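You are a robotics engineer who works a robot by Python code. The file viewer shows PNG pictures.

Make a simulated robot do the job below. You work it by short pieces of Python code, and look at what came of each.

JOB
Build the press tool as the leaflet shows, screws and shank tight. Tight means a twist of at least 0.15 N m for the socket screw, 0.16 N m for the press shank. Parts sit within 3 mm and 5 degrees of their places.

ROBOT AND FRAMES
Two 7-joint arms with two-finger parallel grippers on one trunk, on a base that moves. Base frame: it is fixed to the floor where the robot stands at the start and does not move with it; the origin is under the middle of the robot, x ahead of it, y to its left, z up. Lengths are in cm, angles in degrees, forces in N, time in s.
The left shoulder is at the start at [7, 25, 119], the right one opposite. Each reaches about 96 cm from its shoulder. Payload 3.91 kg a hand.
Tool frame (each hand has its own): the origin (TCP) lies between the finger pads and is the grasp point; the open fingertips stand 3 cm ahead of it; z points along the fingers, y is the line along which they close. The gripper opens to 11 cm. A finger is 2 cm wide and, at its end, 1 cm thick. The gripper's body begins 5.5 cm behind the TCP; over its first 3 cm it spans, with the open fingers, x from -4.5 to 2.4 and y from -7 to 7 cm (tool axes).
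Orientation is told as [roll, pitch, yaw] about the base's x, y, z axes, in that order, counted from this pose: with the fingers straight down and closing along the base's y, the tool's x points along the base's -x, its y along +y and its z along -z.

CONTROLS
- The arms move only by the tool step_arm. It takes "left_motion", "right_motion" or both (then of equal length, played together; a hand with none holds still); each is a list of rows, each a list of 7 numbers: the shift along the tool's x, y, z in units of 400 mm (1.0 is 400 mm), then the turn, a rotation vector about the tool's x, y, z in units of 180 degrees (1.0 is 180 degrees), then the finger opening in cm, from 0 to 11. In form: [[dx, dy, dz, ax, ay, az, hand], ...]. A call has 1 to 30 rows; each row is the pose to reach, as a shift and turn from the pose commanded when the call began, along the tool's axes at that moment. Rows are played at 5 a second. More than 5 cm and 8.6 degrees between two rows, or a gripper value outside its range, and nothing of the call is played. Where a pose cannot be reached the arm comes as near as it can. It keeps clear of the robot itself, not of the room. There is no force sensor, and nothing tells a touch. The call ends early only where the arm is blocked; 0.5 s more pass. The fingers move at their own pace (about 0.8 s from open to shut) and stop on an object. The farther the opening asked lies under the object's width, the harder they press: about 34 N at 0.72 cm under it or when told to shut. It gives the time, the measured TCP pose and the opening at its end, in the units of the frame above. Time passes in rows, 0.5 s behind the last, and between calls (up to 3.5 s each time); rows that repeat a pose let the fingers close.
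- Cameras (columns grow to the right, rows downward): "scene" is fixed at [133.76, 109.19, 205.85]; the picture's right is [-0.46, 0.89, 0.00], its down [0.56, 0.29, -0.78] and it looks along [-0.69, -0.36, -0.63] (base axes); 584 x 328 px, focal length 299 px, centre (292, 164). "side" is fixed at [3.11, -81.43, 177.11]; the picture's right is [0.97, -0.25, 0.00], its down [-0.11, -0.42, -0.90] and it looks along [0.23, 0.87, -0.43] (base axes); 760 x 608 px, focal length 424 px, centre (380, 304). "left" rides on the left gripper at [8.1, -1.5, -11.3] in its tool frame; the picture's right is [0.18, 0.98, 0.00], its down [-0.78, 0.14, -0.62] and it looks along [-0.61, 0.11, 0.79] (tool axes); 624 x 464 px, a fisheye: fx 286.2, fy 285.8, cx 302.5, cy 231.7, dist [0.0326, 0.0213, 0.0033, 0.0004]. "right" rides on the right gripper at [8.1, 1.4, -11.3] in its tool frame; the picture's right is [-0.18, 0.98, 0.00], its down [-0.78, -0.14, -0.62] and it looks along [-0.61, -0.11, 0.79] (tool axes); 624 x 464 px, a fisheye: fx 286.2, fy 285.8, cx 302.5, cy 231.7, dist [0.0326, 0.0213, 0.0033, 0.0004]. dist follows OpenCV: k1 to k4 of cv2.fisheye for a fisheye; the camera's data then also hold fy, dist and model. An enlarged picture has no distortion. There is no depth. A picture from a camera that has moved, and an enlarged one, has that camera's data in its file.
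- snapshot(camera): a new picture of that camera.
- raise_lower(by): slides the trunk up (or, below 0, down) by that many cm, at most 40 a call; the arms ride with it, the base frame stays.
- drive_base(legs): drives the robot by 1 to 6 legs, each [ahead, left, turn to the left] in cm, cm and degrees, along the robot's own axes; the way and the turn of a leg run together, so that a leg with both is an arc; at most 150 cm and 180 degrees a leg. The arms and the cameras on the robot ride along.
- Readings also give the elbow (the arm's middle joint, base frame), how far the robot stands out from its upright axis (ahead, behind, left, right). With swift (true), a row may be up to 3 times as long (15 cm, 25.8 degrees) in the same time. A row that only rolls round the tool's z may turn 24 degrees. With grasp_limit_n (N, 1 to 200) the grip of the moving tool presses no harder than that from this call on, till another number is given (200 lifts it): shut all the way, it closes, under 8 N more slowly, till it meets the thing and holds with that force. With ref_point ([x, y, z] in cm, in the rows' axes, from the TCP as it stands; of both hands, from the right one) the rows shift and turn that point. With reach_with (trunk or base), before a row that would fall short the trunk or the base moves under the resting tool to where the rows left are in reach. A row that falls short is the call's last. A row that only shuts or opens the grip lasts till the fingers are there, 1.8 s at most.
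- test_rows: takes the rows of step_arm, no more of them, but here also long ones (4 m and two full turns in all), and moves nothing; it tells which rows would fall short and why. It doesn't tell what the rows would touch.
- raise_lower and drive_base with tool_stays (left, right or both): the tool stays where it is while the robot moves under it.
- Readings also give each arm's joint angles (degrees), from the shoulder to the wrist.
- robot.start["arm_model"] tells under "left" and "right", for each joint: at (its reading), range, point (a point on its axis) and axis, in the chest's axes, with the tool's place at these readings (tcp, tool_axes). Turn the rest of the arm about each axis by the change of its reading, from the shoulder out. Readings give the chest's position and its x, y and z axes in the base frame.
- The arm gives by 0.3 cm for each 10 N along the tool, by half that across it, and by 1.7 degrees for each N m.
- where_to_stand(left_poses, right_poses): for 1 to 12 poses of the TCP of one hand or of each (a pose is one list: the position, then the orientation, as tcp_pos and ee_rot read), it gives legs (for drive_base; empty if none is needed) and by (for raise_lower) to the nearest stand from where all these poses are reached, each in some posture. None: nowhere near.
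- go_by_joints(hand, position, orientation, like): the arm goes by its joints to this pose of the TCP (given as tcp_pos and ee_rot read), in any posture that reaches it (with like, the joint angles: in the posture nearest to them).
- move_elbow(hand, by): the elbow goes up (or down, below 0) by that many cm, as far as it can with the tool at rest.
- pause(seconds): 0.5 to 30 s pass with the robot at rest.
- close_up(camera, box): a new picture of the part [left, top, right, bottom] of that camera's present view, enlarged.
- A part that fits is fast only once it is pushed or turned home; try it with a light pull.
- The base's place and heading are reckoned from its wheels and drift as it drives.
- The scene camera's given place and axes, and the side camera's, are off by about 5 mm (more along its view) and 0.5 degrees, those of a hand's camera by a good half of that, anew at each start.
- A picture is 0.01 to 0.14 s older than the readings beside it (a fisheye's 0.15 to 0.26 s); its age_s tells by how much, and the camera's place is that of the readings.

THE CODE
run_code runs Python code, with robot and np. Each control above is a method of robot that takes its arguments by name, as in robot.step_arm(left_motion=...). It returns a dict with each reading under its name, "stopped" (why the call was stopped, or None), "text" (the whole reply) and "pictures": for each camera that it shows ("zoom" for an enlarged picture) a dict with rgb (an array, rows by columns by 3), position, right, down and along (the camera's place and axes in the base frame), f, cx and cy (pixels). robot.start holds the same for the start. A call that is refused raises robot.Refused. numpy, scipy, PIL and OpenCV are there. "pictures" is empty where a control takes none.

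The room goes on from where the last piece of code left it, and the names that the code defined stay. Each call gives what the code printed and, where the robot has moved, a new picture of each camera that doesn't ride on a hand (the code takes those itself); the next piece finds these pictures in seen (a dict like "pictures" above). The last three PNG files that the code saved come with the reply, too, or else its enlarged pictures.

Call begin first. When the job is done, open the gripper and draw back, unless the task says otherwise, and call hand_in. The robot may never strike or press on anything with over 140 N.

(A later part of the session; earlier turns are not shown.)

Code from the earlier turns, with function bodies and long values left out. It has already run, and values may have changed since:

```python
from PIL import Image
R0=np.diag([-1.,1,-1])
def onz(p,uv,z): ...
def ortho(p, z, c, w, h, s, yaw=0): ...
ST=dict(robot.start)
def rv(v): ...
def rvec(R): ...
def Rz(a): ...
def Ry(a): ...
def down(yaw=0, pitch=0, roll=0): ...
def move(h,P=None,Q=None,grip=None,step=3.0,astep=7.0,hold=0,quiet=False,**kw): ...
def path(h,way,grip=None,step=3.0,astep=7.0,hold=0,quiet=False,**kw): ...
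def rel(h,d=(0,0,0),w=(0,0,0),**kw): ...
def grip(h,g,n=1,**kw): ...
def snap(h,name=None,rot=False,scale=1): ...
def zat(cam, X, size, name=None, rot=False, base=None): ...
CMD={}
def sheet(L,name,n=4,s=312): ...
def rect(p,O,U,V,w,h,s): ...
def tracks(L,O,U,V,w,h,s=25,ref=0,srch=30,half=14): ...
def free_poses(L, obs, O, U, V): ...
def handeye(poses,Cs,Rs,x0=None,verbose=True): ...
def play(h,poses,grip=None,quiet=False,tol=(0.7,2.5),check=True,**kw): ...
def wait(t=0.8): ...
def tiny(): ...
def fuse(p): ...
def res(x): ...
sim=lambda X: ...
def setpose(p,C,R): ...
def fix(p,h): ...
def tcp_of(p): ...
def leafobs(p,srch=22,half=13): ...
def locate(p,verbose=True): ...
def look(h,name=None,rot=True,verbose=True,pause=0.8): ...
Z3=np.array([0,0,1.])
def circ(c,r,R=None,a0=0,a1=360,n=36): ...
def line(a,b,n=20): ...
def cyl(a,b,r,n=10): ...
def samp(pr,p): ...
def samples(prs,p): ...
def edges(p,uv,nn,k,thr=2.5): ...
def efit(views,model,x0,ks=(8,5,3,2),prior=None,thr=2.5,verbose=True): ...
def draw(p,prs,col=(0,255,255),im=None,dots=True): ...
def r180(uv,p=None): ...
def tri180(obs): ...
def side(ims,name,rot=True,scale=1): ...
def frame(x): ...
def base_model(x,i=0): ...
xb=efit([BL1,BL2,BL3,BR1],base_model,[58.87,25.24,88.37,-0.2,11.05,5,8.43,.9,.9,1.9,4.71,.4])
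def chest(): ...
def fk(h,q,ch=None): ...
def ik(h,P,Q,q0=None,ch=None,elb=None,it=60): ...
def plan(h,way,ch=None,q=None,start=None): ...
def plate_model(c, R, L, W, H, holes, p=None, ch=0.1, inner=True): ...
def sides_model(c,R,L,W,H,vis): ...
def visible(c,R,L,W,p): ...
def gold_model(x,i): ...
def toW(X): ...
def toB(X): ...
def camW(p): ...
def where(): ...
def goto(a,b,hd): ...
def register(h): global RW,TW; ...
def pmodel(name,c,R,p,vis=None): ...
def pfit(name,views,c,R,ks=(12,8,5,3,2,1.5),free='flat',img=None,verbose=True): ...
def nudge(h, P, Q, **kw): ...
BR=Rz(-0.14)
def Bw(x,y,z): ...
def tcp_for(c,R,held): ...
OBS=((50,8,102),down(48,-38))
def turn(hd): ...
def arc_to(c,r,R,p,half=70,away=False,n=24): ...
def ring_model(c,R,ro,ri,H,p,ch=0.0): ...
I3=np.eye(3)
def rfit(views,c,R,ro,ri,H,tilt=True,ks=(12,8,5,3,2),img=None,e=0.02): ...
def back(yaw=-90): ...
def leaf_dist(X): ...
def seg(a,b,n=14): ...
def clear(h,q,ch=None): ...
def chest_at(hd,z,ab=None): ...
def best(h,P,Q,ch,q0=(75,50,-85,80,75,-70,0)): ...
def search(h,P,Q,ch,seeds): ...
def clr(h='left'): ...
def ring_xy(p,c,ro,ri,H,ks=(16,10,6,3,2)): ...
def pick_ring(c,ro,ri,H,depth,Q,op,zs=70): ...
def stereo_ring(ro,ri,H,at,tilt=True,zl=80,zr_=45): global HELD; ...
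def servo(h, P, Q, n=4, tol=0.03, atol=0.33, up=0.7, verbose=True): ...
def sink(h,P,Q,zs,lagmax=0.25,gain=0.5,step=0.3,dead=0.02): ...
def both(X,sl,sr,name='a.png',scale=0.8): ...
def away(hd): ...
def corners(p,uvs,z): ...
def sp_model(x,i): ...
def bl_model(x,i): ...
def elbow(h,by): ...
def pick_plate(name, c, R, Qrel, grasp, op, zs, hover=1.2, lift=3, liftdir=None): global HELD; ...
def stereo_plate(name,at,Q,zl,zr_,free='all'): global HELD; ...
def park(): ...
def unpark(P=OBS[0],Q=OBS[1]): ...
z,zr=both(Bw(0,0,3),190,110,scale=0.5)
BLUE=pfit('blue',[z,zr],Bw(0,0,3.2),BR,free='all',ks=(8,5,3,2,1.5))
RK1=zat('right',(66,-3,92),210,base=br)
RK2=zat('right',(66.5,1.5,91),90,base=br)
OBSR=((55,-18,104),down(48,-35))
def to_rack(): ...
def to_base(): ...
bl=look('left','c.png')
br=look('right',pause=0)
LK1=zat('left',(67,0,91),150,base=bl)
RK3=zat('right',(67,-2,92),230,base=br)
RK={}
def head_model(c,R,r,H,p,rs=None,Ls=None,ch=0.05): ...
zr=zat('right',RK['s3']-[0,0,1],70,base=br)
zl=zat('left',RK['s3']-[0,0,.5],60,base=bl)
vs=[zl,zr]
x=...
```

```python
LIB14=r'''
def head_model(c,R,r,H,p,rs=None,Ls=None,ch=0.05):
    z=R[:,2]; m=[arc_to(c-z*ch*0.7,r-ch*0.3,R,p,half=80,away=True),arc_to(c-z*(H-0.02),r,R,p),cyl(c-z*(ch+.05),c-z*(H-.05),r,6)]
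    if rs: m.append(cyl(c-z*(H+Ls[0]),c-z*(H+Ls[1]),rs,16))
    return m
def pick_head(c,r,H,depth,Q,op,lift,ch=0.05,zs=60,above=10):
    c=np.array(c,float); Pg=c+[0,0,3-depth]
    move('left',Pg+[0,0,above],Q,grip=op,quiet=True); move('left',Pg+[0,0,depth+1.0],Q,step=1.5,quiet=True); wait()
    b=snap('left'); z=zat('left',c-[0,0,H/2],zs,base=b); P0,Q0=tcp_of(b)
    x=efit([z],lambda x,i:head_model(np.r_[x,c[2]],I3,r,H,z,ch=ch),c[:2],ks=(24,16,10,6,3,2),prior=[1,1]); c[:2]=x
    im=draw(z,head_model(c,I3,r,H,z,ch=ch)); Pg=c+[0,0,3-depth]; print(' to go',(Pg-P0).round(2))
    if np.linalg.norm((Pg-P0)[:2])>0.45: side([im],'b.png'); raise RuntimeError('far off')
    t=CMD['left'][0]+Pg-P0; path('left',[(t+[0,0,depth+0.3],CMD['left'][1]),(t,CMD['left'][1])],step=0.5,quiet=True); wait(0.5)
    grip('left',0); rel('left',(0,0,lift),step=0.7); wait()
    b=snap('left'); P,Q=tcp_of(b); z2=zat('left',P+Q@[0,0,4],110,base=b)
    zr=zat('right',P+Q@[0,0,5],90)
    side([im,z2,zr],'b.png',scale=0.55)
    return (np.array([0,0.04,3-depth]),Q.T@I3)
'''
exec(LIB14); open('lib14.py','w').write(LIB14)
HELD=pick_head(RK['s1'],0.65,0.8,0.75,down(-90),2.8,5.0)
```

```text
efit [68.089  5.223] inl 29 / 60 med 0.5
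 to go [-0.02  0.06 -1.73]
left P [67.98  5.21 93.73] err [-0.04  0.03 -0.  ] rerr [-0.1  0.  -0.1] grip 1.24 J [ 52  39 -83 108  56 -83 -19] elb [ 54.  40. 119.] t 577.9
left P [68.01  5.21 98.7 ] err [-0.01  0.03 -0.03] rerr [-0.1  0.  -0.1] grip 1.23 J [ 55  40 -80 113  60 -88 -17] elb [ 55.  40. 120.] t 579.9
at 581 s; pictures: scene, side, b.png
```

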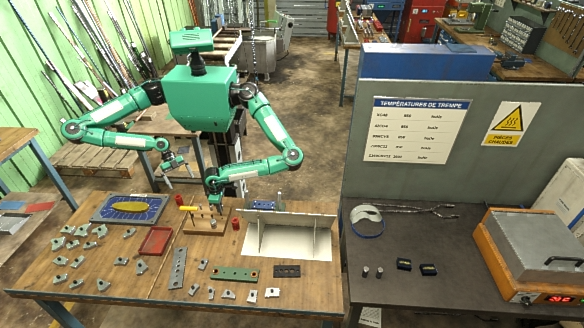

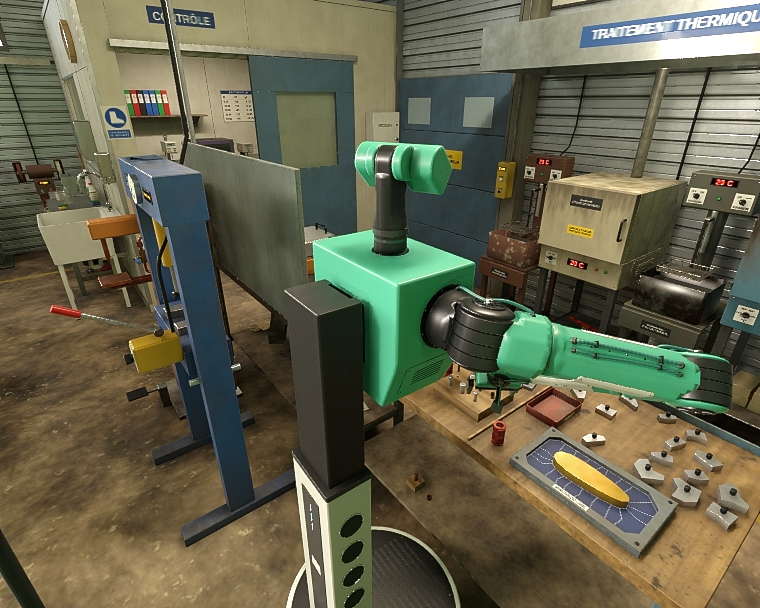

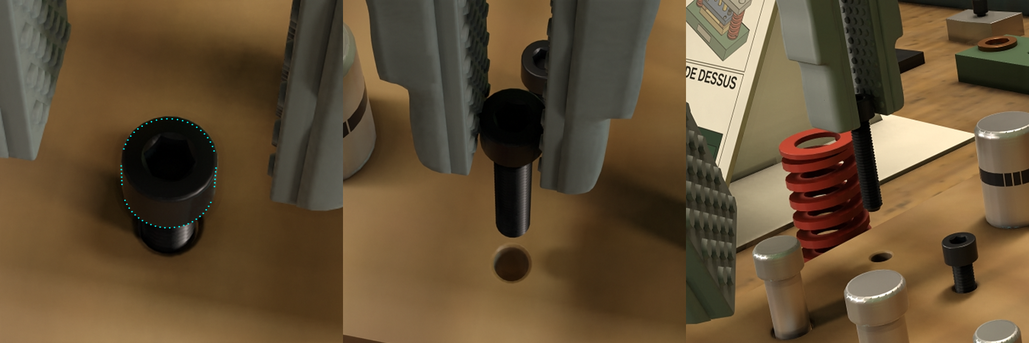

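```python
LIB15=r'''
def rod_model(c,R,secs,p):
    # c: top centre; secs: (from,to,radius) along the axis downward; the last one's end is the tip
    z=R[:,2]; m=[cyl(c-z*(a+.08),c-z*(b-.12),r,max(4,int((b-a)*8))) for a,b,r in secs]
    a,b,r=secs[-1]; m.append(arc_to(c-z*(b-0.04),r-0.02,R,p,half=55))
    return m
def stereo_rod(secs,at,Q,zl=120,zr_=70,freeL=False,head=None):
    global HELD
    if at is not None: move('left',at,Q,step=2,quiet=True)
    bl=look('left',verbose=False); br=look('right',pause=0,verbose=False); P0,Q0=tcp_of(bl)
    c=P0+Q0@HELD[0]; R=Q0@HELD[1]; L=secs[-1][1]; vs=[zat('left',c-[0,0,L/2],zl,base=bl),zat('right',c-[0,0,L/2],zr_,base=br)]
    def get(x): return c+x[:3],rv([x[3],x[4],0])@R
    def mod(x,i):
        s=secs[:-1]+[(secs[-1][0],secs[-1][1]+(x[5] if freeL else 0),secs[-1][2])]; cc,RR=get(x); m=rod_model(cc,RR,s,vs[i])
        if head: m+=head_model(cc,RR,*head,vs[i])[:2]
        return m
    x=efit(vs,mod,np.zeros(6),ks=(20,14,9,6,3,2),prior=[1,1,1,5,5,1]); c,R=get(x); HELD=(Q0.T@(c-P0),Q0.T@R)
    print(' held',HELD[0],'lean',rvec(R)[:2],'L',L+(x[5] if freeL else 0),'tip in tool',HELD[0]-HELD[1][:,2]*L)
    side([draw(p,mod(x,i)) for i,p in enumerate(vs)],'b.png',scale=0.8)
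def rod_target(tip,L,Q):
    # hand pose near Q that holds the rod upright with its tip at tip
    z=Q@HELD[1][:,2]; w=np.cross(z,Z3); Q2=rv(np.degrees(w))@Q
    return np.array(tip)-Q2@(HELD[0]-HELD[1][:,2]*L),Q2
'''
exec(LIB15); open('lib15.py','w').write(LIB15)
move('left',(68,5.2,112),quiet=True); move('left',(59,25,112),down(-90),quiet=True); to_base()
stereo_rod([(0.8,4.5,0.39)],(58.9,25.3,101.5),down(-90),freeL=True,head=(0.65,0.8))
```

```text
right P [ 49.79   7.99 102.06] err [-0.21 -0.01  0.06] rerr [-0.  -0.2 -0.1] grip 11.0 J [  65   -2 -112  121 -160   80  -96] elb [ 63. -31. 121.] t 587.2
Traceback (most recent call last):
  File "code85", line 28, in <module>
    stereo_rod([(0.8,4.5,0.39)],(58.9,25.3,101.5),down(-90),freeL=True,head=(0.65,0.8))
    ~~~~~~~~~~^^^^^^^^^^^^^^^^^^^^^^^^^^^^^^^^^^^^^^^^^^^^^^^^^^^^^^^^^^^^^^^^^^^^^^^^^
ValueError: operands could not be broadcast together with shapes (134,2) (130,2)
at 590 s; pictures: scene, side, 1273_zoom.png, 1274_zoom.png, 1275_zoom.png
```

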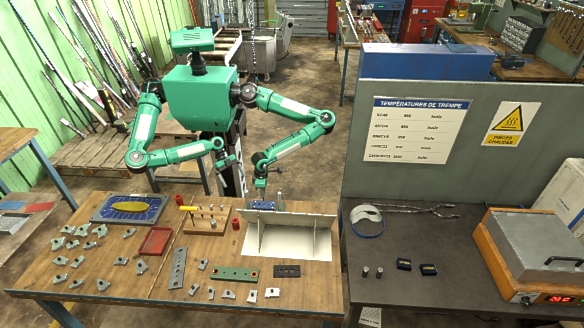

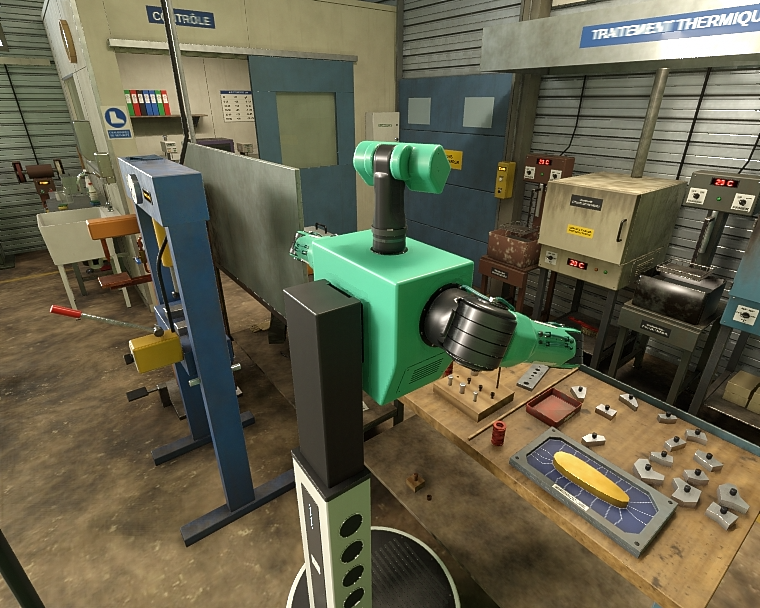

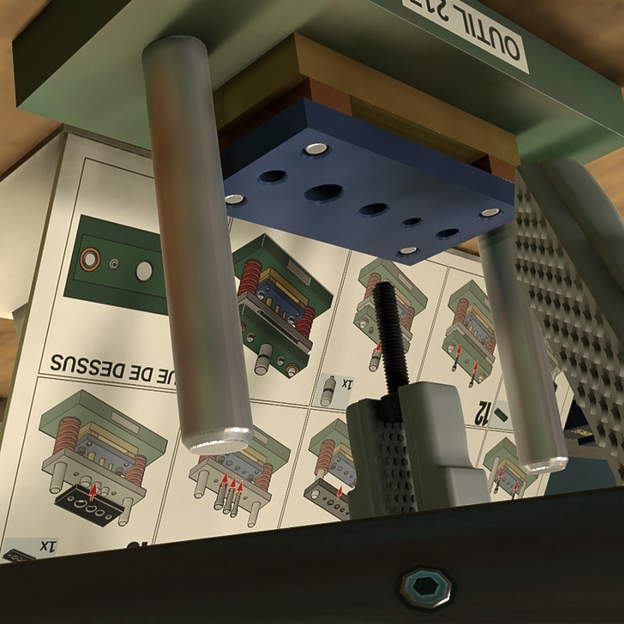

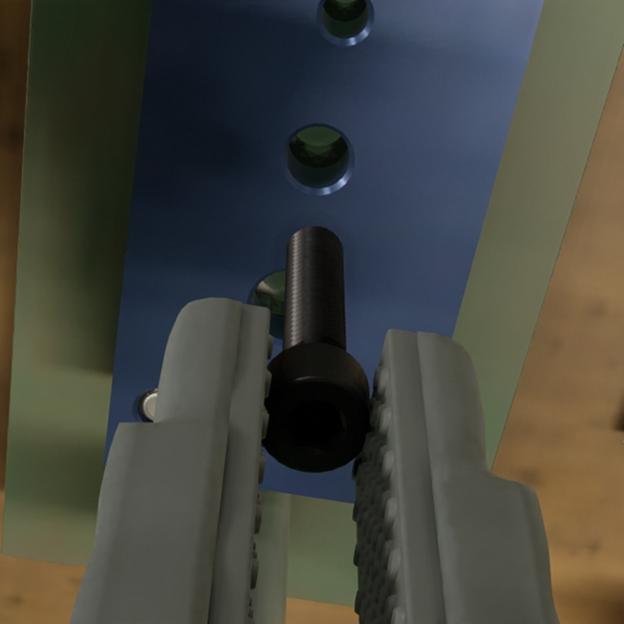

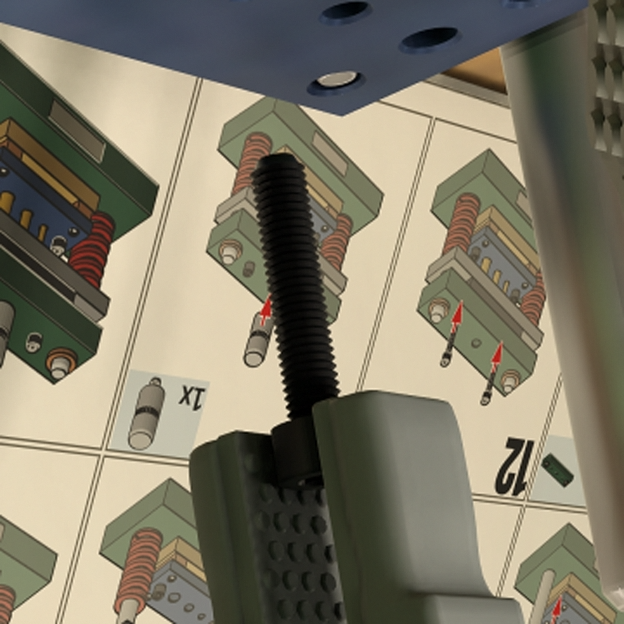

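```python
LIB15=LIB15.replace("max(4,int((b-a)*8))","20"); exec(LIB15); open('lib15.py','w').write(LIB15)
elbow('right',9)
stereo_rod([(0.8,4.6,0.39)],None,down(-90),freeL=True,head=(0.65,0.8))
```

```text
right P [ 49.77   8.05 102.06] err [-0.23  0.05  0.06] rerr [-0.  -0.2 -0.1] grip 11.0 J [  79   -9 -121  121 -156   74  -80] elb [ 65. -27. 130.] t 591.2
 efit [ 0.008 -0.004  0.119 -0.424  0.404  0.188] inl 132 / 224 med 0.62
 held [-0.004  0.048  2.131] lean [-0.433  0.305] L 4.7875545863739575 tip in tool [-0.026  0.015  6.731]
at 592 s; pictures: scene, side, b.png
```

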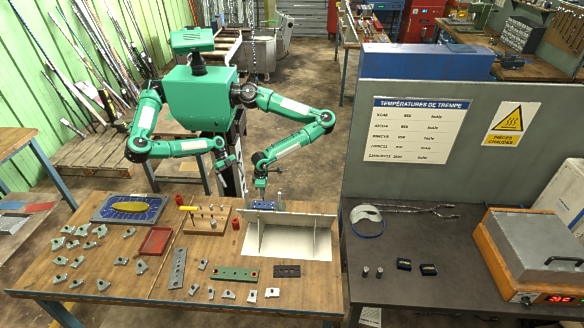

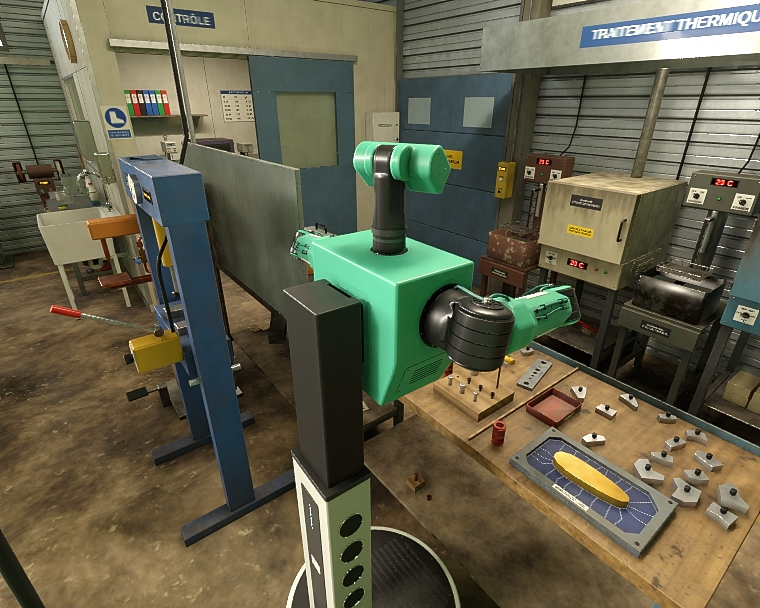

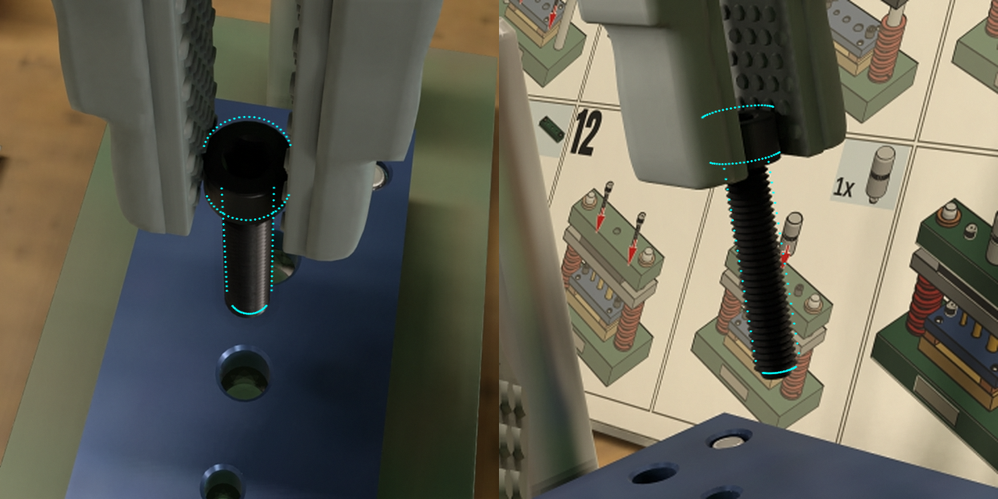

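```python
HL=(BLUE[0]+BLUE[1]@[0,4.7,0]+Bw(0,4.7,3.23))/2; HR=(BLUE[0]+BLUE[1]@[0,-4.7,0]+Bw(0,-4.7,3.23))/2; print(HL,HR)
P,Q=rod_target(HL+[0,0,0.35],4.8,down(-90))
move('left',P+[0,0,1.5],Q,step=1.5,quiet=True); bl=servo('left',P,Q,tol=0.035)
bl=sink('left',P,Q,P[2]-np.array([0.35,0.65,1.2,1.6,2.0,2.4,3.0,3.4,3.65]),lagmax=0.17)
both(HL+[0,0,1],130,70,scale=0.7);
```

```text
[58.905 29.95  91.627] [58.874 20.55  91.621]
  servo err [ 0.101 -0.146 -1.514] [0.   0.08 0.07]
  servo err [-0.059  0.025  0.075] [0.01 0.08 0.08]
  servo err [ 0.069 -0.044  0.025] [0.01 0.06 0.08]
  servo err [-0.087  0.047  0.003] [0.01 0.06 0.08]
  servo err [0.033 0.037 0.004] [0.01 0.05 0.08]
  z 98.56 lag 0.06 xy [-0.014 -0.059] rot [-0.01 -0.05 -0.08] grip 1.23
  z 98.26 lag -0.04 xy [0.005 0.027] rot [-0.   -0.03 -0.08] grip 1.23
  z 97.71 lag 0.00 xy [-0.063 -0.006] rot [-0.01 -0.08 -0.06] grip 1.23
  z 97.31 lag 0.03 xy [ 0.004 -0.031] rot [ 0.   -0.06 -0.06] grip 1.23
  z 96.91 lag -0.01 xy [ 0.004 -0.026] rot [-0.   -0.05 -0.06] grip 1.23
  z 96.51 lag -0.01 xy [-0.002  0.056] rot [-0.   -0.01 -0.08] grip 1.23
  z 95.91 lag 0.01 xy [ 0.052 -0.049] rot [-0.   -0.03 -0.07] grip 1.23
  z 95.51 lag 0.01 xy [-0.034  0.082] rot [-0.   -0.08 -0.07] grip 1.23
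  z 95.26 lag 0.03 xy [0.028 0.015] rot [ 0.01 -0.01 -0.06] grip 1.23
at 613 s; pictures: scene, side, a.png
```

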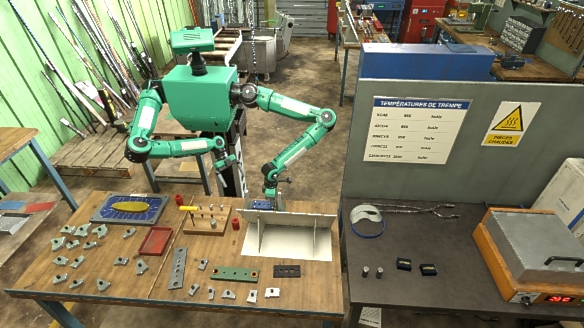

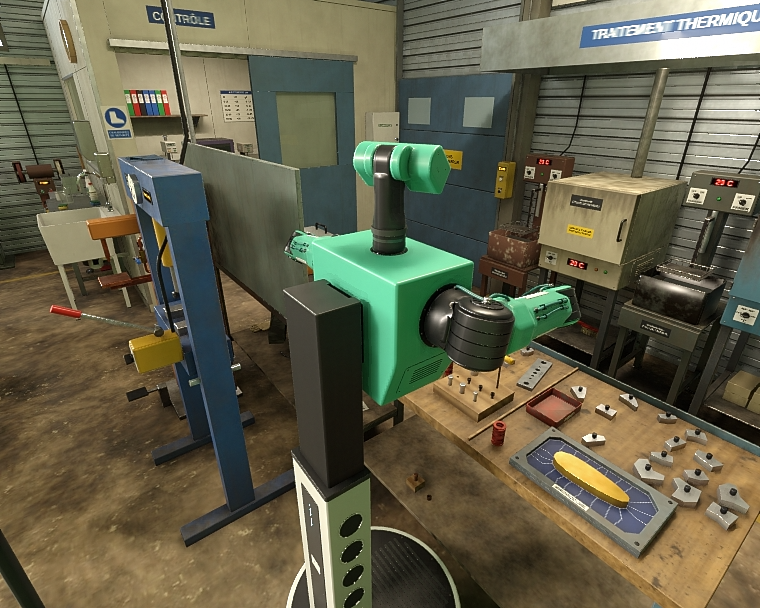

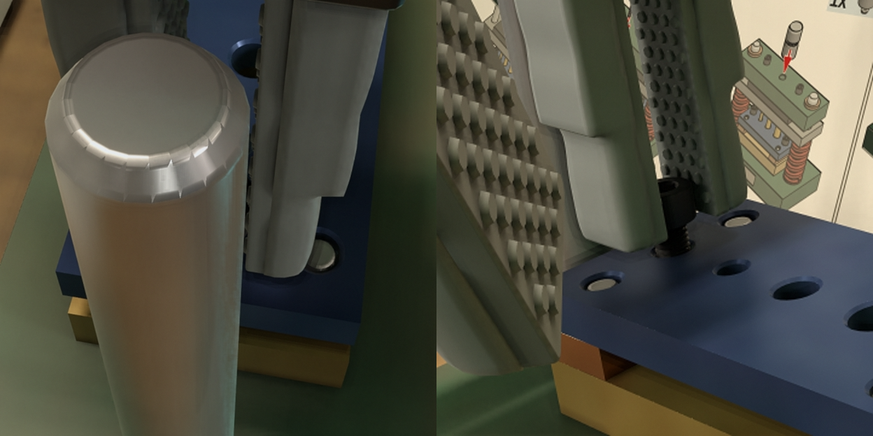

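```python
bl=sink('left',P,Q,P[2]-np.array([3.8,3.95,4.1]),lagmax=0.09)
grip('left',2.6); rel('left',(0,0,4),step=1,quiet=True); move('left',(58.9,26,104),down(-90),quiet=True)
def screw_top(X,zl=55,zr_=45,name='a.png',bl=None,verbose=True):
    bl=bl or look('left',verbose=False,pause=0.5); br=look('right',pause=0,verbose=False)
    vs=[zat('left',X-[0,0,.3],zl,base=bl),zat('right',X-[0,0,.4],zr_,base=br)]
    x=efit(vs,lambda x,i:head_model(x,I3,.65,.8,vs[i]),X,ks=(24,16,10,6,3,2),verbose=verbose)
    if name: side([draw(p,head_model(x,I3,.65,.8,p)) for p in vs],name,scale=0.7)
    return x,vs
SL,vs=screw_top(HL+[0,0,1.4])
```

```text
z 95.11 lag 0.06 xy [-0.011  0.022] rot [ 0.01  0.   -0.05] grip 1.23
  z 94.96 lag 0.21 xy [-0.009  0.012] rot [0.16 0.   0.  ] grip 1.23
  lagging: stop
left P [58.89 29.74 95.05] err [ 0.01 -0.12  0.04] rerr [0. 0. 0.] grip 2.6 J [ 42  77 -79 122  59 -66 -37] elb [ 37.  55. 130.] t 616.0
 efit [58.889 29.969 93.039] inl 71 / 120 med 0.73
at 619 s; pictures: scene, side, a.png
```

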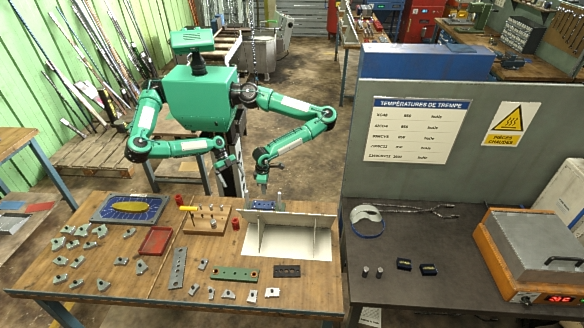

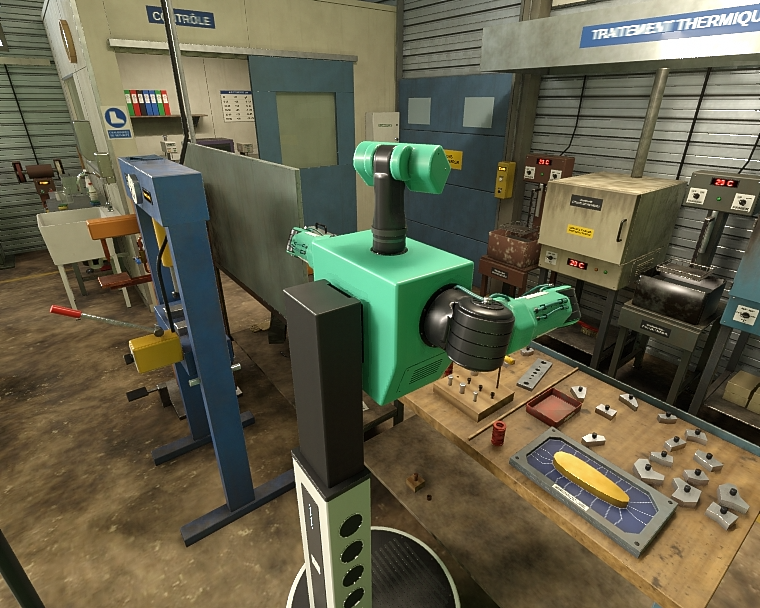

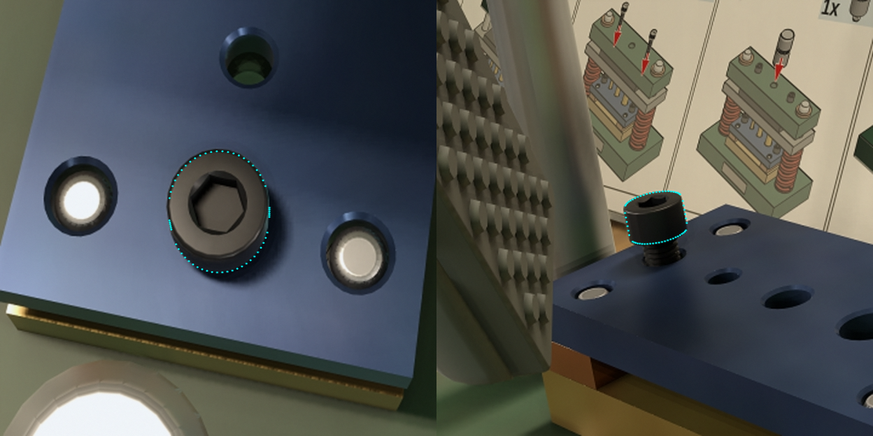

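```python
move('left',(59,24,113),down(-90),quiet=True); to_rack()
move('left',(67,3,113),down(-180),quiet=True)
HELD=pick_head(RK['s2'],0.65,0.8,0.7,down(-180),2.8,5.0,above=14)
side([Image.open('b.png')],'c.png',rot=False,scale=0.7)
move('left',(68,0.2,113),quiet=True); path('left',[((62,18,113),down(-60)),((59,25,112),down(90))],quiet=True); to_base()
stereo_rod([(0.8,4.8,0.39)],(58.9,24.5,101.5),down(90),head=(0.65,0.8))
```

```text
right P [ 55.15 -17.79 104.01] err [0.15 0.21 0.01] rerr [0.2 0.1 0.2] grip 11.0 J [  78   44 -121  142 -163   58 -109] elb [ 55. -60. 131.] t 622.5
 efit [67.913  0.172] inl 47 / 60 med 0.34
 to go [-0.08  0.1  -1.63]
left P [67.89  0.4  93.82] err [-0.03  0.21  0.01] rerr [-0.1  0.  -0.1] grip 1.16 J [  57   32  -88  106   58  -82 -103] elb [ 58.  36. 119.] t 633.0
left P [67.97  0.27 98.81] err [ 0.05  0.08 -0.  ] rerr [-0.1  0.  -0.1] grip 1.16 J [  60   33  -86  110   62  -87 -102] elb [ 58.  36. 121.] t 635.1
right P [ 50.14   8.   102.31] err [0.14 0.   0.31] rerr [-0.1  0.1 -0.4] grip 11.0 J [  65   -1 -111  121 -159   80  -97] elb [ 63. -32. 120.] t 649.3
 efit [ 0.001 -0.056  0.093  0.548  0.797  0.   ] inl 118 / 224 med 0.51
 held [0.057 0.039 2.208] lean [-0.376  0.84 ] L 4.8 tip in tool [0.014 0.101 7.007]
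at 652 s; pictures: scene, side, c.png, b.png
```

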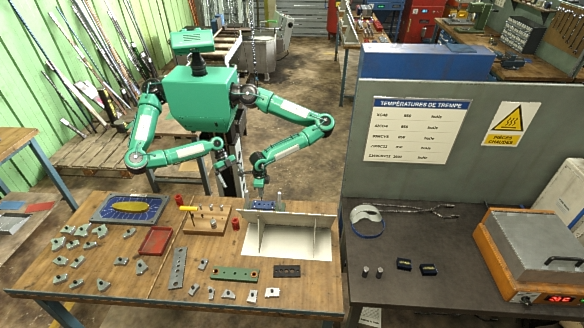

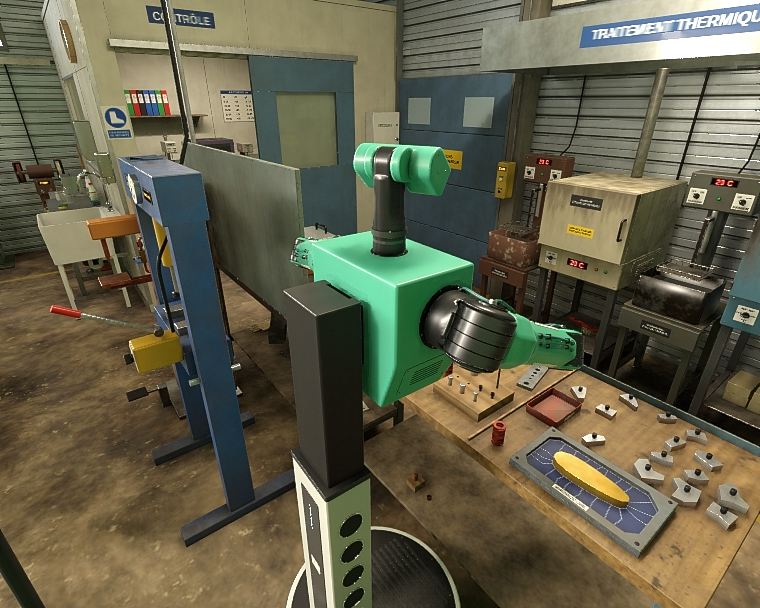

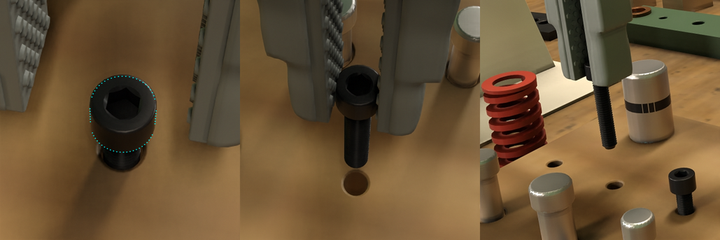

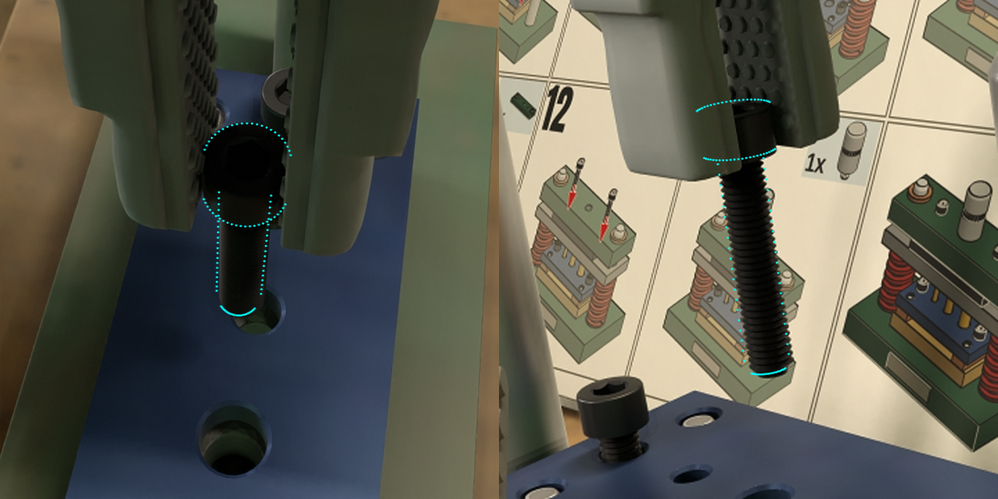

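```python
LIB16=r'''
def stereo_rod(secs,at,Q,zl=120,zr_=70,freeL=False,head=None,scale=0.7):
    global HELD
    if at is not None: move('left',at,Q,step=2,quiet=True)
    bl=look('left',verbose=False); br=look('right',pause=0,verbose=False); P0,Q0=tcp_of(bl)
    h0=np.array([HELD[0][0],0.04,HELD[0][2]]); L=secs[-1][1]; c=P0+Q0@h0
    vs=[zat('left',c-[0,0,L/2],zl,base=bl),zat('right',c-[0,0,L/2],zr_,base=br)]
    def get(x): return P0+Q0@(h0+x[:3]),Q0@Ry(x[3])@R0.T
    def mod(x,i):
        s=secs[:-1]+[(secs[-1][0],secs[-1][1]+(x[4] if freeL else 0),secs[-1][2])]; cc,RR=get(x); m=rod_model(cc,RR,s,vs[i])
        if head: m+=head_model(cc,RR,*head,vs[i])[:2]
        return m
    x=efit(vs,mod,np.zeros(5),ks=(20,14,9,6,3,2),prior=[1,0.003,1,5,1]); c,R=get(x); HELD=(Q0.T@(c-P0),Q0.T@R)
    print(' held',HELD[0],'lean',x[3].round(2),'L',L+(x[4] if freeL else 0),'tip in tool',HELD[0]-HELD[1][:,2]*L)
    side([draw(p,mod(x,i)) for i,p in enumerate(vs)],'b.png',scale=scale)
def to_base(): path('right',[((52,2,106),down(48,-36)),OBS],step=3,quiet=True); elbow('right',131-toW(ST['right_elbow'])[2])
'''
exec(LIB16); open('lib16.py','w').write(LIB16)
elbow('right',10)
stereo_rod([(0.8,4.8,0.375)],None,None,head=(0.65,0.8),scale=0.5)
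P,Q=rod_target(HR+[0,0,0.35],4.8,down(90))
move('left',P+[0,0,1.5],Q,step=1.5,quiet=True); bl=servo('left',P,Q,tol=0.035)
bl=sink('left',P,Q,P[2]-np.array([0.35,0.65,1.2,1.6,2.0,2.4,3.0,3.4,3.7,3.9]),lagmax=0.14)
both(HR+[0,0,1],130,70,scale=0.6);
```

```text
right P [ 50.14   8.   102.33] err [0.14 0.   0.33] rerr [ 0.   0.3 -0.2] grip 11.0 J [  79   -8 -120  121 -155   74  -81] elb [ 66. -27. 130.] t 653.0
 efit [-0.021  0.029  0.016 -0.251  0.   ] inl 119 / 224 med 0.69
 held [0.036 0.069 2.224] lean -0.25 L 4.8 tip in tool [0.015 0.069 7.024]
  servo err [ 0.003 -0.017 -1.364] [-0.04 -0.05  0.26]
  servo err [ 0.073 -0.078  0.035] [-0.02 -0.05  0.27]
  servo err [-0.006 -0.02  -0.049] [ 0.03 -0.08 -0.23]
  z 98.64 lag -0.05 xy [ 0.061 -0.077] rot [-0.04  0.12  0.23] grip 1.16
  z 98.34 lag 0.03 xy [0.079 0.012] rot [-0.03  0.11  0.23] grip 1.16
  z 97.79 lag 0.02 xy [-0.009  0.087] rot [-0.03  0.11  0.23] grip 1.16
  z 97.39 lag -0.00 xy [0.03  0.015] rot [-0.03  0.11  0.22] grip 1.16
  z 96.99 lag 0.02 xy [-0.023 -0.035] rot [-0.02  0.13  0.26] grip 1.16
  z 96.59 lag 0.02 xy [-0.016  0.05 ] rot [-0.03  0.12  0.22] grip 1.16
  z 95.99 lag 0.07 xy [-0.059 -0.061] rot [-0.02  0.14  0.24] grip 1.16
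  z 95.59 lag -0.03 xy [-0.006 -0.032] rot [-0.04  0.1   0.22] grip 1.16
  z 95.29 lag -0.05 xy [-0.064  0.011] rot [-0.05  0.18  0.23] grip 1.14
  z 95.09 lag 0.15 xy [-0.062  0.009] rot [-0.02  0.21  0.2 ] grip 1.14
  lagging: stop
at 672 s; pictures: scene, side, b.png, a.png
```

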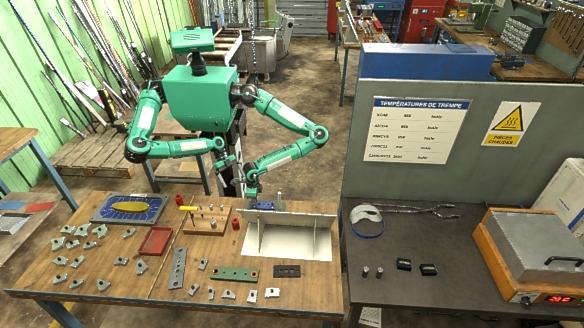

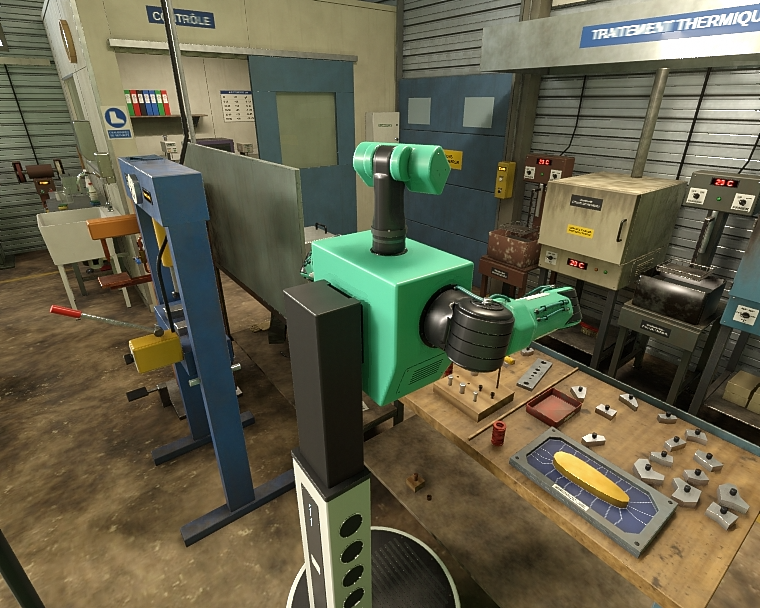

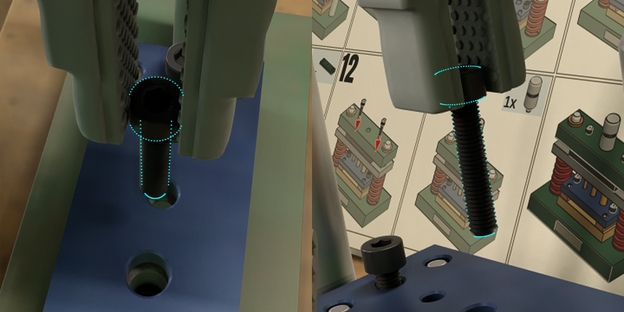

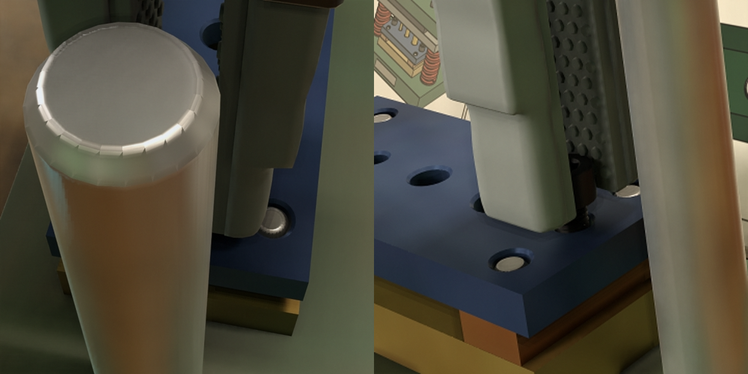

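```python
grip('left',2.6); rel('left',(0,0,5),step=1,quiet=True); move('left',(58.9,25.3,106),quiet=True); move('left',(58.9,29,104),down(90),quiet=True)
def hexa(c,af,ang,R=I3):
    r=af/2/np.cos(np.radians(30)); v=[c+R@[r*np.cos(np.radians(ang+60*i)),r*np.sin(np.radians(ang+60*i)),0] for i in range(7)]
    return [line(v[i]+(v[i+1]-v[i])*.15,v[i]+(v[i+1]-v[i])*.85,10) for i in range(6)]
def top_view(p,c,w=1.8,s=200,gain=1):
    o=ortho(p,c[2],c,w,w,s).astype(float); o=np.clip((o/255)**0.6*255*gain,0,255).astype(np.uint8); return o
SR,vs=screw_top(HR+[0,0,1.4],name=None); zR=vs[0]
bl=look('left',pause=0,verbose=False); SL,vs=screw_top(SL,bl=bl,name=None); zL=vs[0]
side([top_view(zL,SL),top_view(zR,SR)],'a.png',rot=False)
```

```text
left P [58.95 20.62 95.22] err [-0.04  0.07  0.01] rerr [-0.  -0.1 -0.1] grip 2.66 J [ 35  64 -70 126  54 -78 152] elb [ 40.  51. 123.] t 672.9
 efit [58.819 20.545 93.017] inl 82 / 120 med 0.54
 efit [58.851 29.962 93.048] inl 68 / 120 med 0.72
at 677 s; pictures: scene, side, a.png
```

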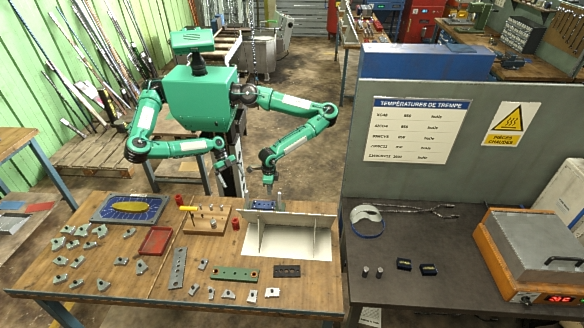

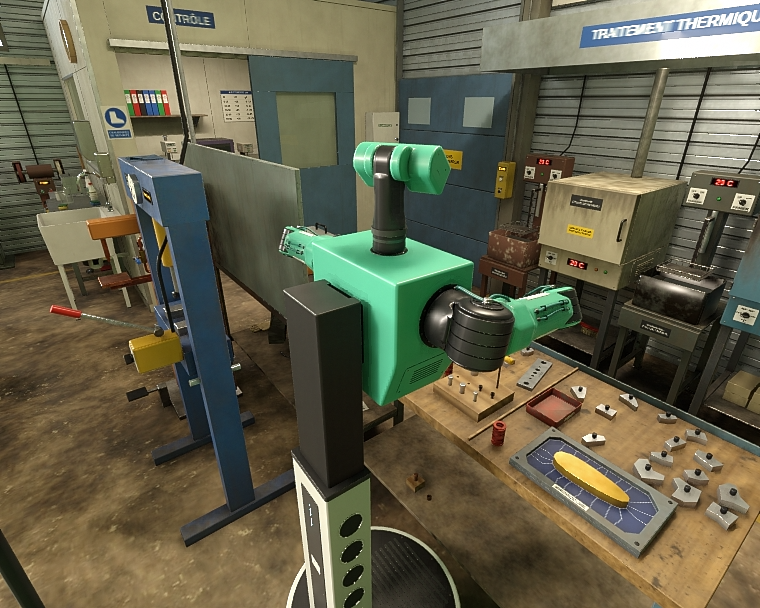

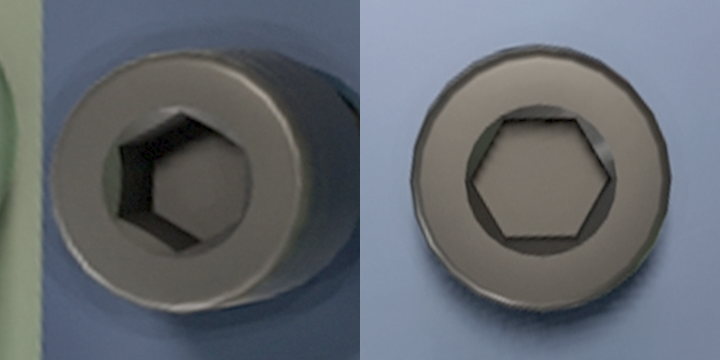

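```python
xr=efit([zR],lambda x,i:hexa(np.r_[x[:2],SR[2]-0.05],x[2],x[3]),[*SR[:2],.61,90],ks=(6,4,2),prior=[1,1,1,10])
move('left',(59,26,113),down(0),quiet=True); to_rack(); move('left',(66,8,114),down(-90),quiet=True); move('left',(73.7,-7.3,110),down(-90),grip=4.0); clr(); wait()
bl=snap('left'); br=look('right',pause=0)
KL=zat('left',(73.7,-7.3,100),200,base=bl); KR=zat('right',(73.7,-7.3,96.5),170,base=br); side([KL,KR],'a.png')
```

```text
efit [58.833 20.535  0.589 90.452] inl 49 / 60 med 0.33
right P [ 54.88 -18.01 104.04] err [-0.12 -0.01  0.04] rerr [ 0.1 -0.1  0.1] grip 11.0 J [  77   45 -120  143 -162   59 -111] elb [ 54. -61. 130.] t 682.9
left P [ 73.62  -7.3  110.15] err [-0.08  0.    0.15] rerr [0.1 0.2 0.2] grip 4.03 J [  67   21  -74  102   70 -101  -12] elb [ 64.  28. 123.] t 688.8
 clearance arm/hand/key [13.2 18.5 19.8]
 located right 52 marks, px 0.03 shift [-0.04 -0.12 -0.08  0.04 -0.02  0.05]
at 690 s; pictures: scene, side, a.png
```

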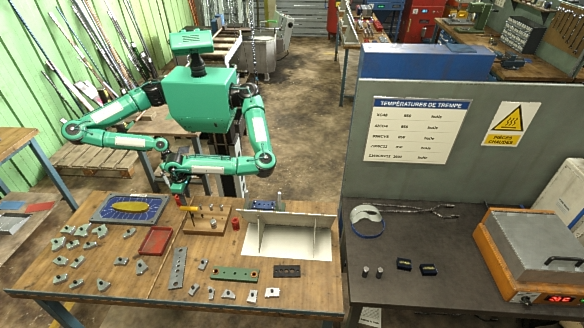

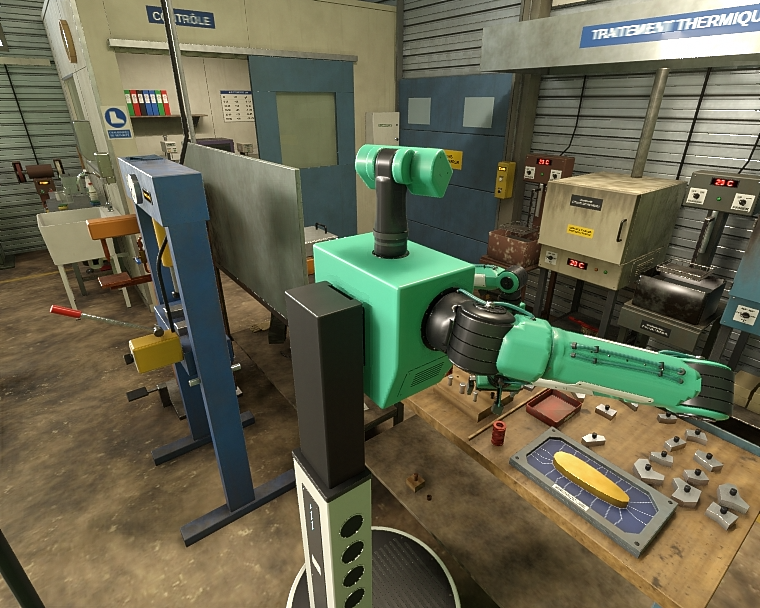

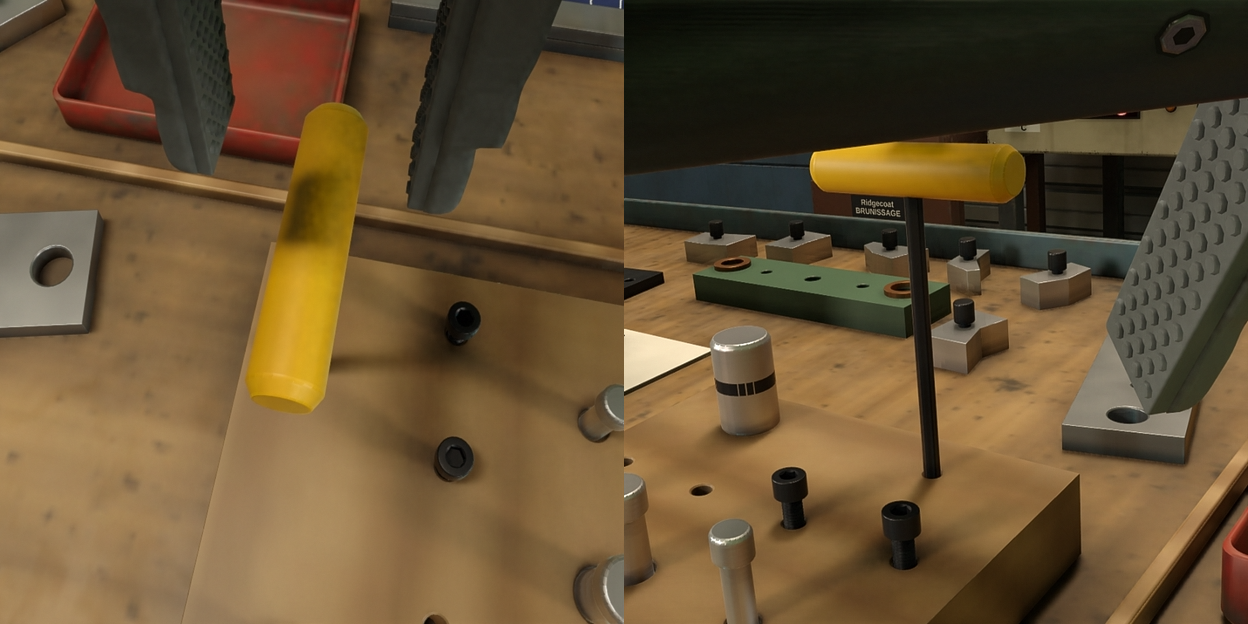

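```python
def key_model(c,R,p,rh=0.9,Lh=4.5,L=None,s0=1.2,s1=12.3,rs=0.33,re=0.68):
    # c: handle's centre; local x along the handle; z up
    m=[cyl(c-R[:,0]*3.8,c+R[:,0]*3.8,rh,20),cyl(c-R[:,2]*s0,c-R[:,2]*s1,rs,30)]
    Re=R[:,[1,2,0]]; s=np.sign((p['position']-c)@R[:,0]); m.append(circ(c+s*R[:,0]*Lh,re,Re))
    if L: m.append(arc_to(c-R[:,2]*(L-0.02),rs-.03,R,p,half=55,n=16))
    return m
vs=[KL,KR]
def km(x,i):
    m=key_model(x[:3],rv([x[3],x[4],0])@Rz(90+x[5]),vs[i],x[6],x[7],re=x[8]); return m if i==1 else [m[0],m[2]]
xk=efit(vs,km,[73.7,-7.35,102.0,0,0,0,.9,4.4,.68],ks=(20,14,9,6,3,2),prior=[1,1,1,3,3,3,1,1,1])
side([draw(p,km(xk,i)) for i,p in enumerate(vs)],'a.png',scale=0.8)
```

```text
efit [ 73.673  -7.496 101.94   -0.03    1.171   0.045   1.      4.468   0.029] inl 179 / 212 med 0.32
at 690 s; pictures: a.png
```

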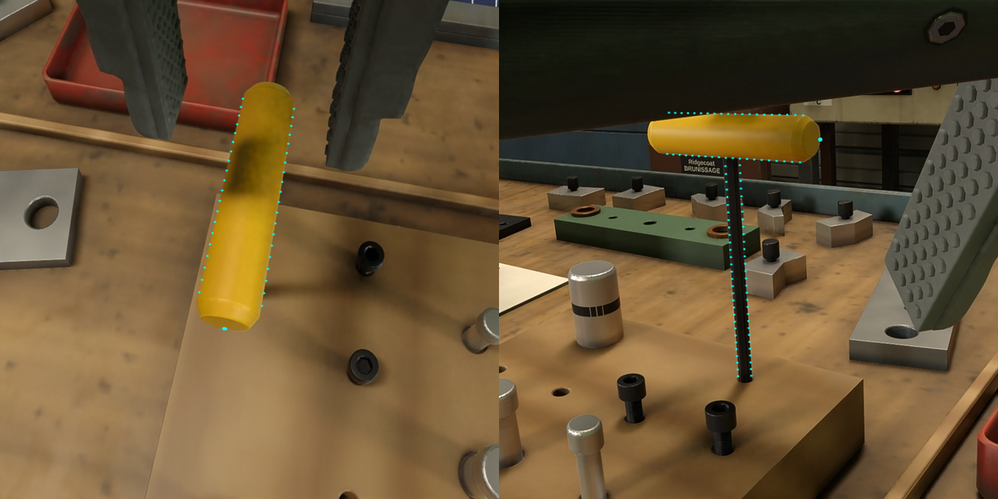

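```python
print(onz(KL,r180((283,404)),102.0), onz(KL,r180((336,112)),102.0))
def km(x,i):
    m=key_model(x[:3],rv([x[3],x[4],0])@Rz(90+x[5]),vs[i],1.0,x[6],re=0.75); return m if i==1 else [m[0],m[2]]
xk=efit(vs,km,[73.66,-7.39,102.0,0,0,0,4.0],ks=(8,6,4,3,2),prior=[1,1,1,1,1,3,1])
side([draw(p,km(xk,i)) for i,p in enumerate(vs)],'a.png',scale=0.8)
```

```text
[ 73.638  -3.174 102.   ] [ 73.748 -11.726 102.   ]
 efit [ 73.673  -7.436 101.939  -0.018   0.587   0.049   4.152] inl 158 / 212 med 0.31
at 690 s; pictures: a.png
```

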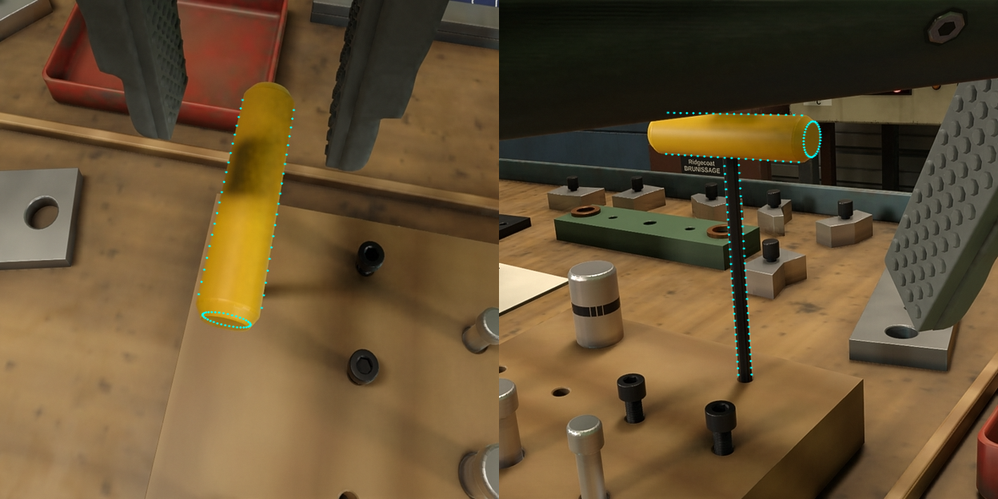

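```python
KEY0=xk[:3].copy(); P0,Q0=tcp_of(bl); Pg=KEY0+[-0.04,0.02,0]; t=CMD['left'][0]+Pg-P0; Qn=down(-90)@Q0.T@CMD['left'][1]
move('left',t+[0,0,1.5],Qn,step=1.5,quiet=True); wait(); bl=snap('left'); P0,Q0=tcp_of(bl); z=zat('left',KEY0+[0,2,0],220,base=bl)
x=efit([z],lambda x,i:key_model(np.r_[x,KEY0[2]],Rz(90),z,1.0,4.18,re=.75)[::2],KEY0[:2],ks=(12,8,5,3,2)); Pg=np.r_[x,KEY0[2]]+[-0.04,0,0]; print(Pg-P0)
move('left',CMD['left'][0]+Pg-P0,step=0.5); wait(0.5)
grip('left',0); wait(0.5); KEYPICK=tcp_of(snap('left')); print(KEYPICK[0])
rel('left',(0,0,5),step=0.7); wait()
bl=snap('left'); br=look('right',pause=0); P,Q=tcp_of(bl)
z=zat('left',P-[0,0,8],200,base=bl); zr=zat('right',P-[0,0,14],60,base=br); side([z,zr],'a.png',scale=0.8)
```

```text
efit [73.688 -7.241] inl 69 / 76 med 0.49
[-0.034  0.095 -1.388]
left P [ 73.61  -7.27 101.88] err [-0.1   0.1  -0.05] rerr [-0.2 -0.2 -0.1] grip 4.03 J [ 62  21 -79  98  64 -93 -15] elb [ 62.  28. 120.] t 692.9
left P [ 73.69  -7.26 101.93] err [-0.02  0.11  0.  ] rerr [-0.1 -0.1 -0.1] grip 1.9 J [ 62  21 -79  98  64 -93 -15] elb [ 62.  28. 120.] t 693.9
[ 73.651  -7.253 101.885]
left P [ 73.79  -7.22 106.85] err [ 0.08  0.15 -0.08] rerr [-0.1 -0.1 -0.2] grip 1.9 J [ 65  21 -76 101  67 -97 -14] elb [ 63.  28. 122.] t 696.3
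 located right 52 marks, px 0.04 shift [-0.03 -0.12 -0.09  0.03 -0.01  0.05]
at 697 s; pictures: scene, side, a.png
```

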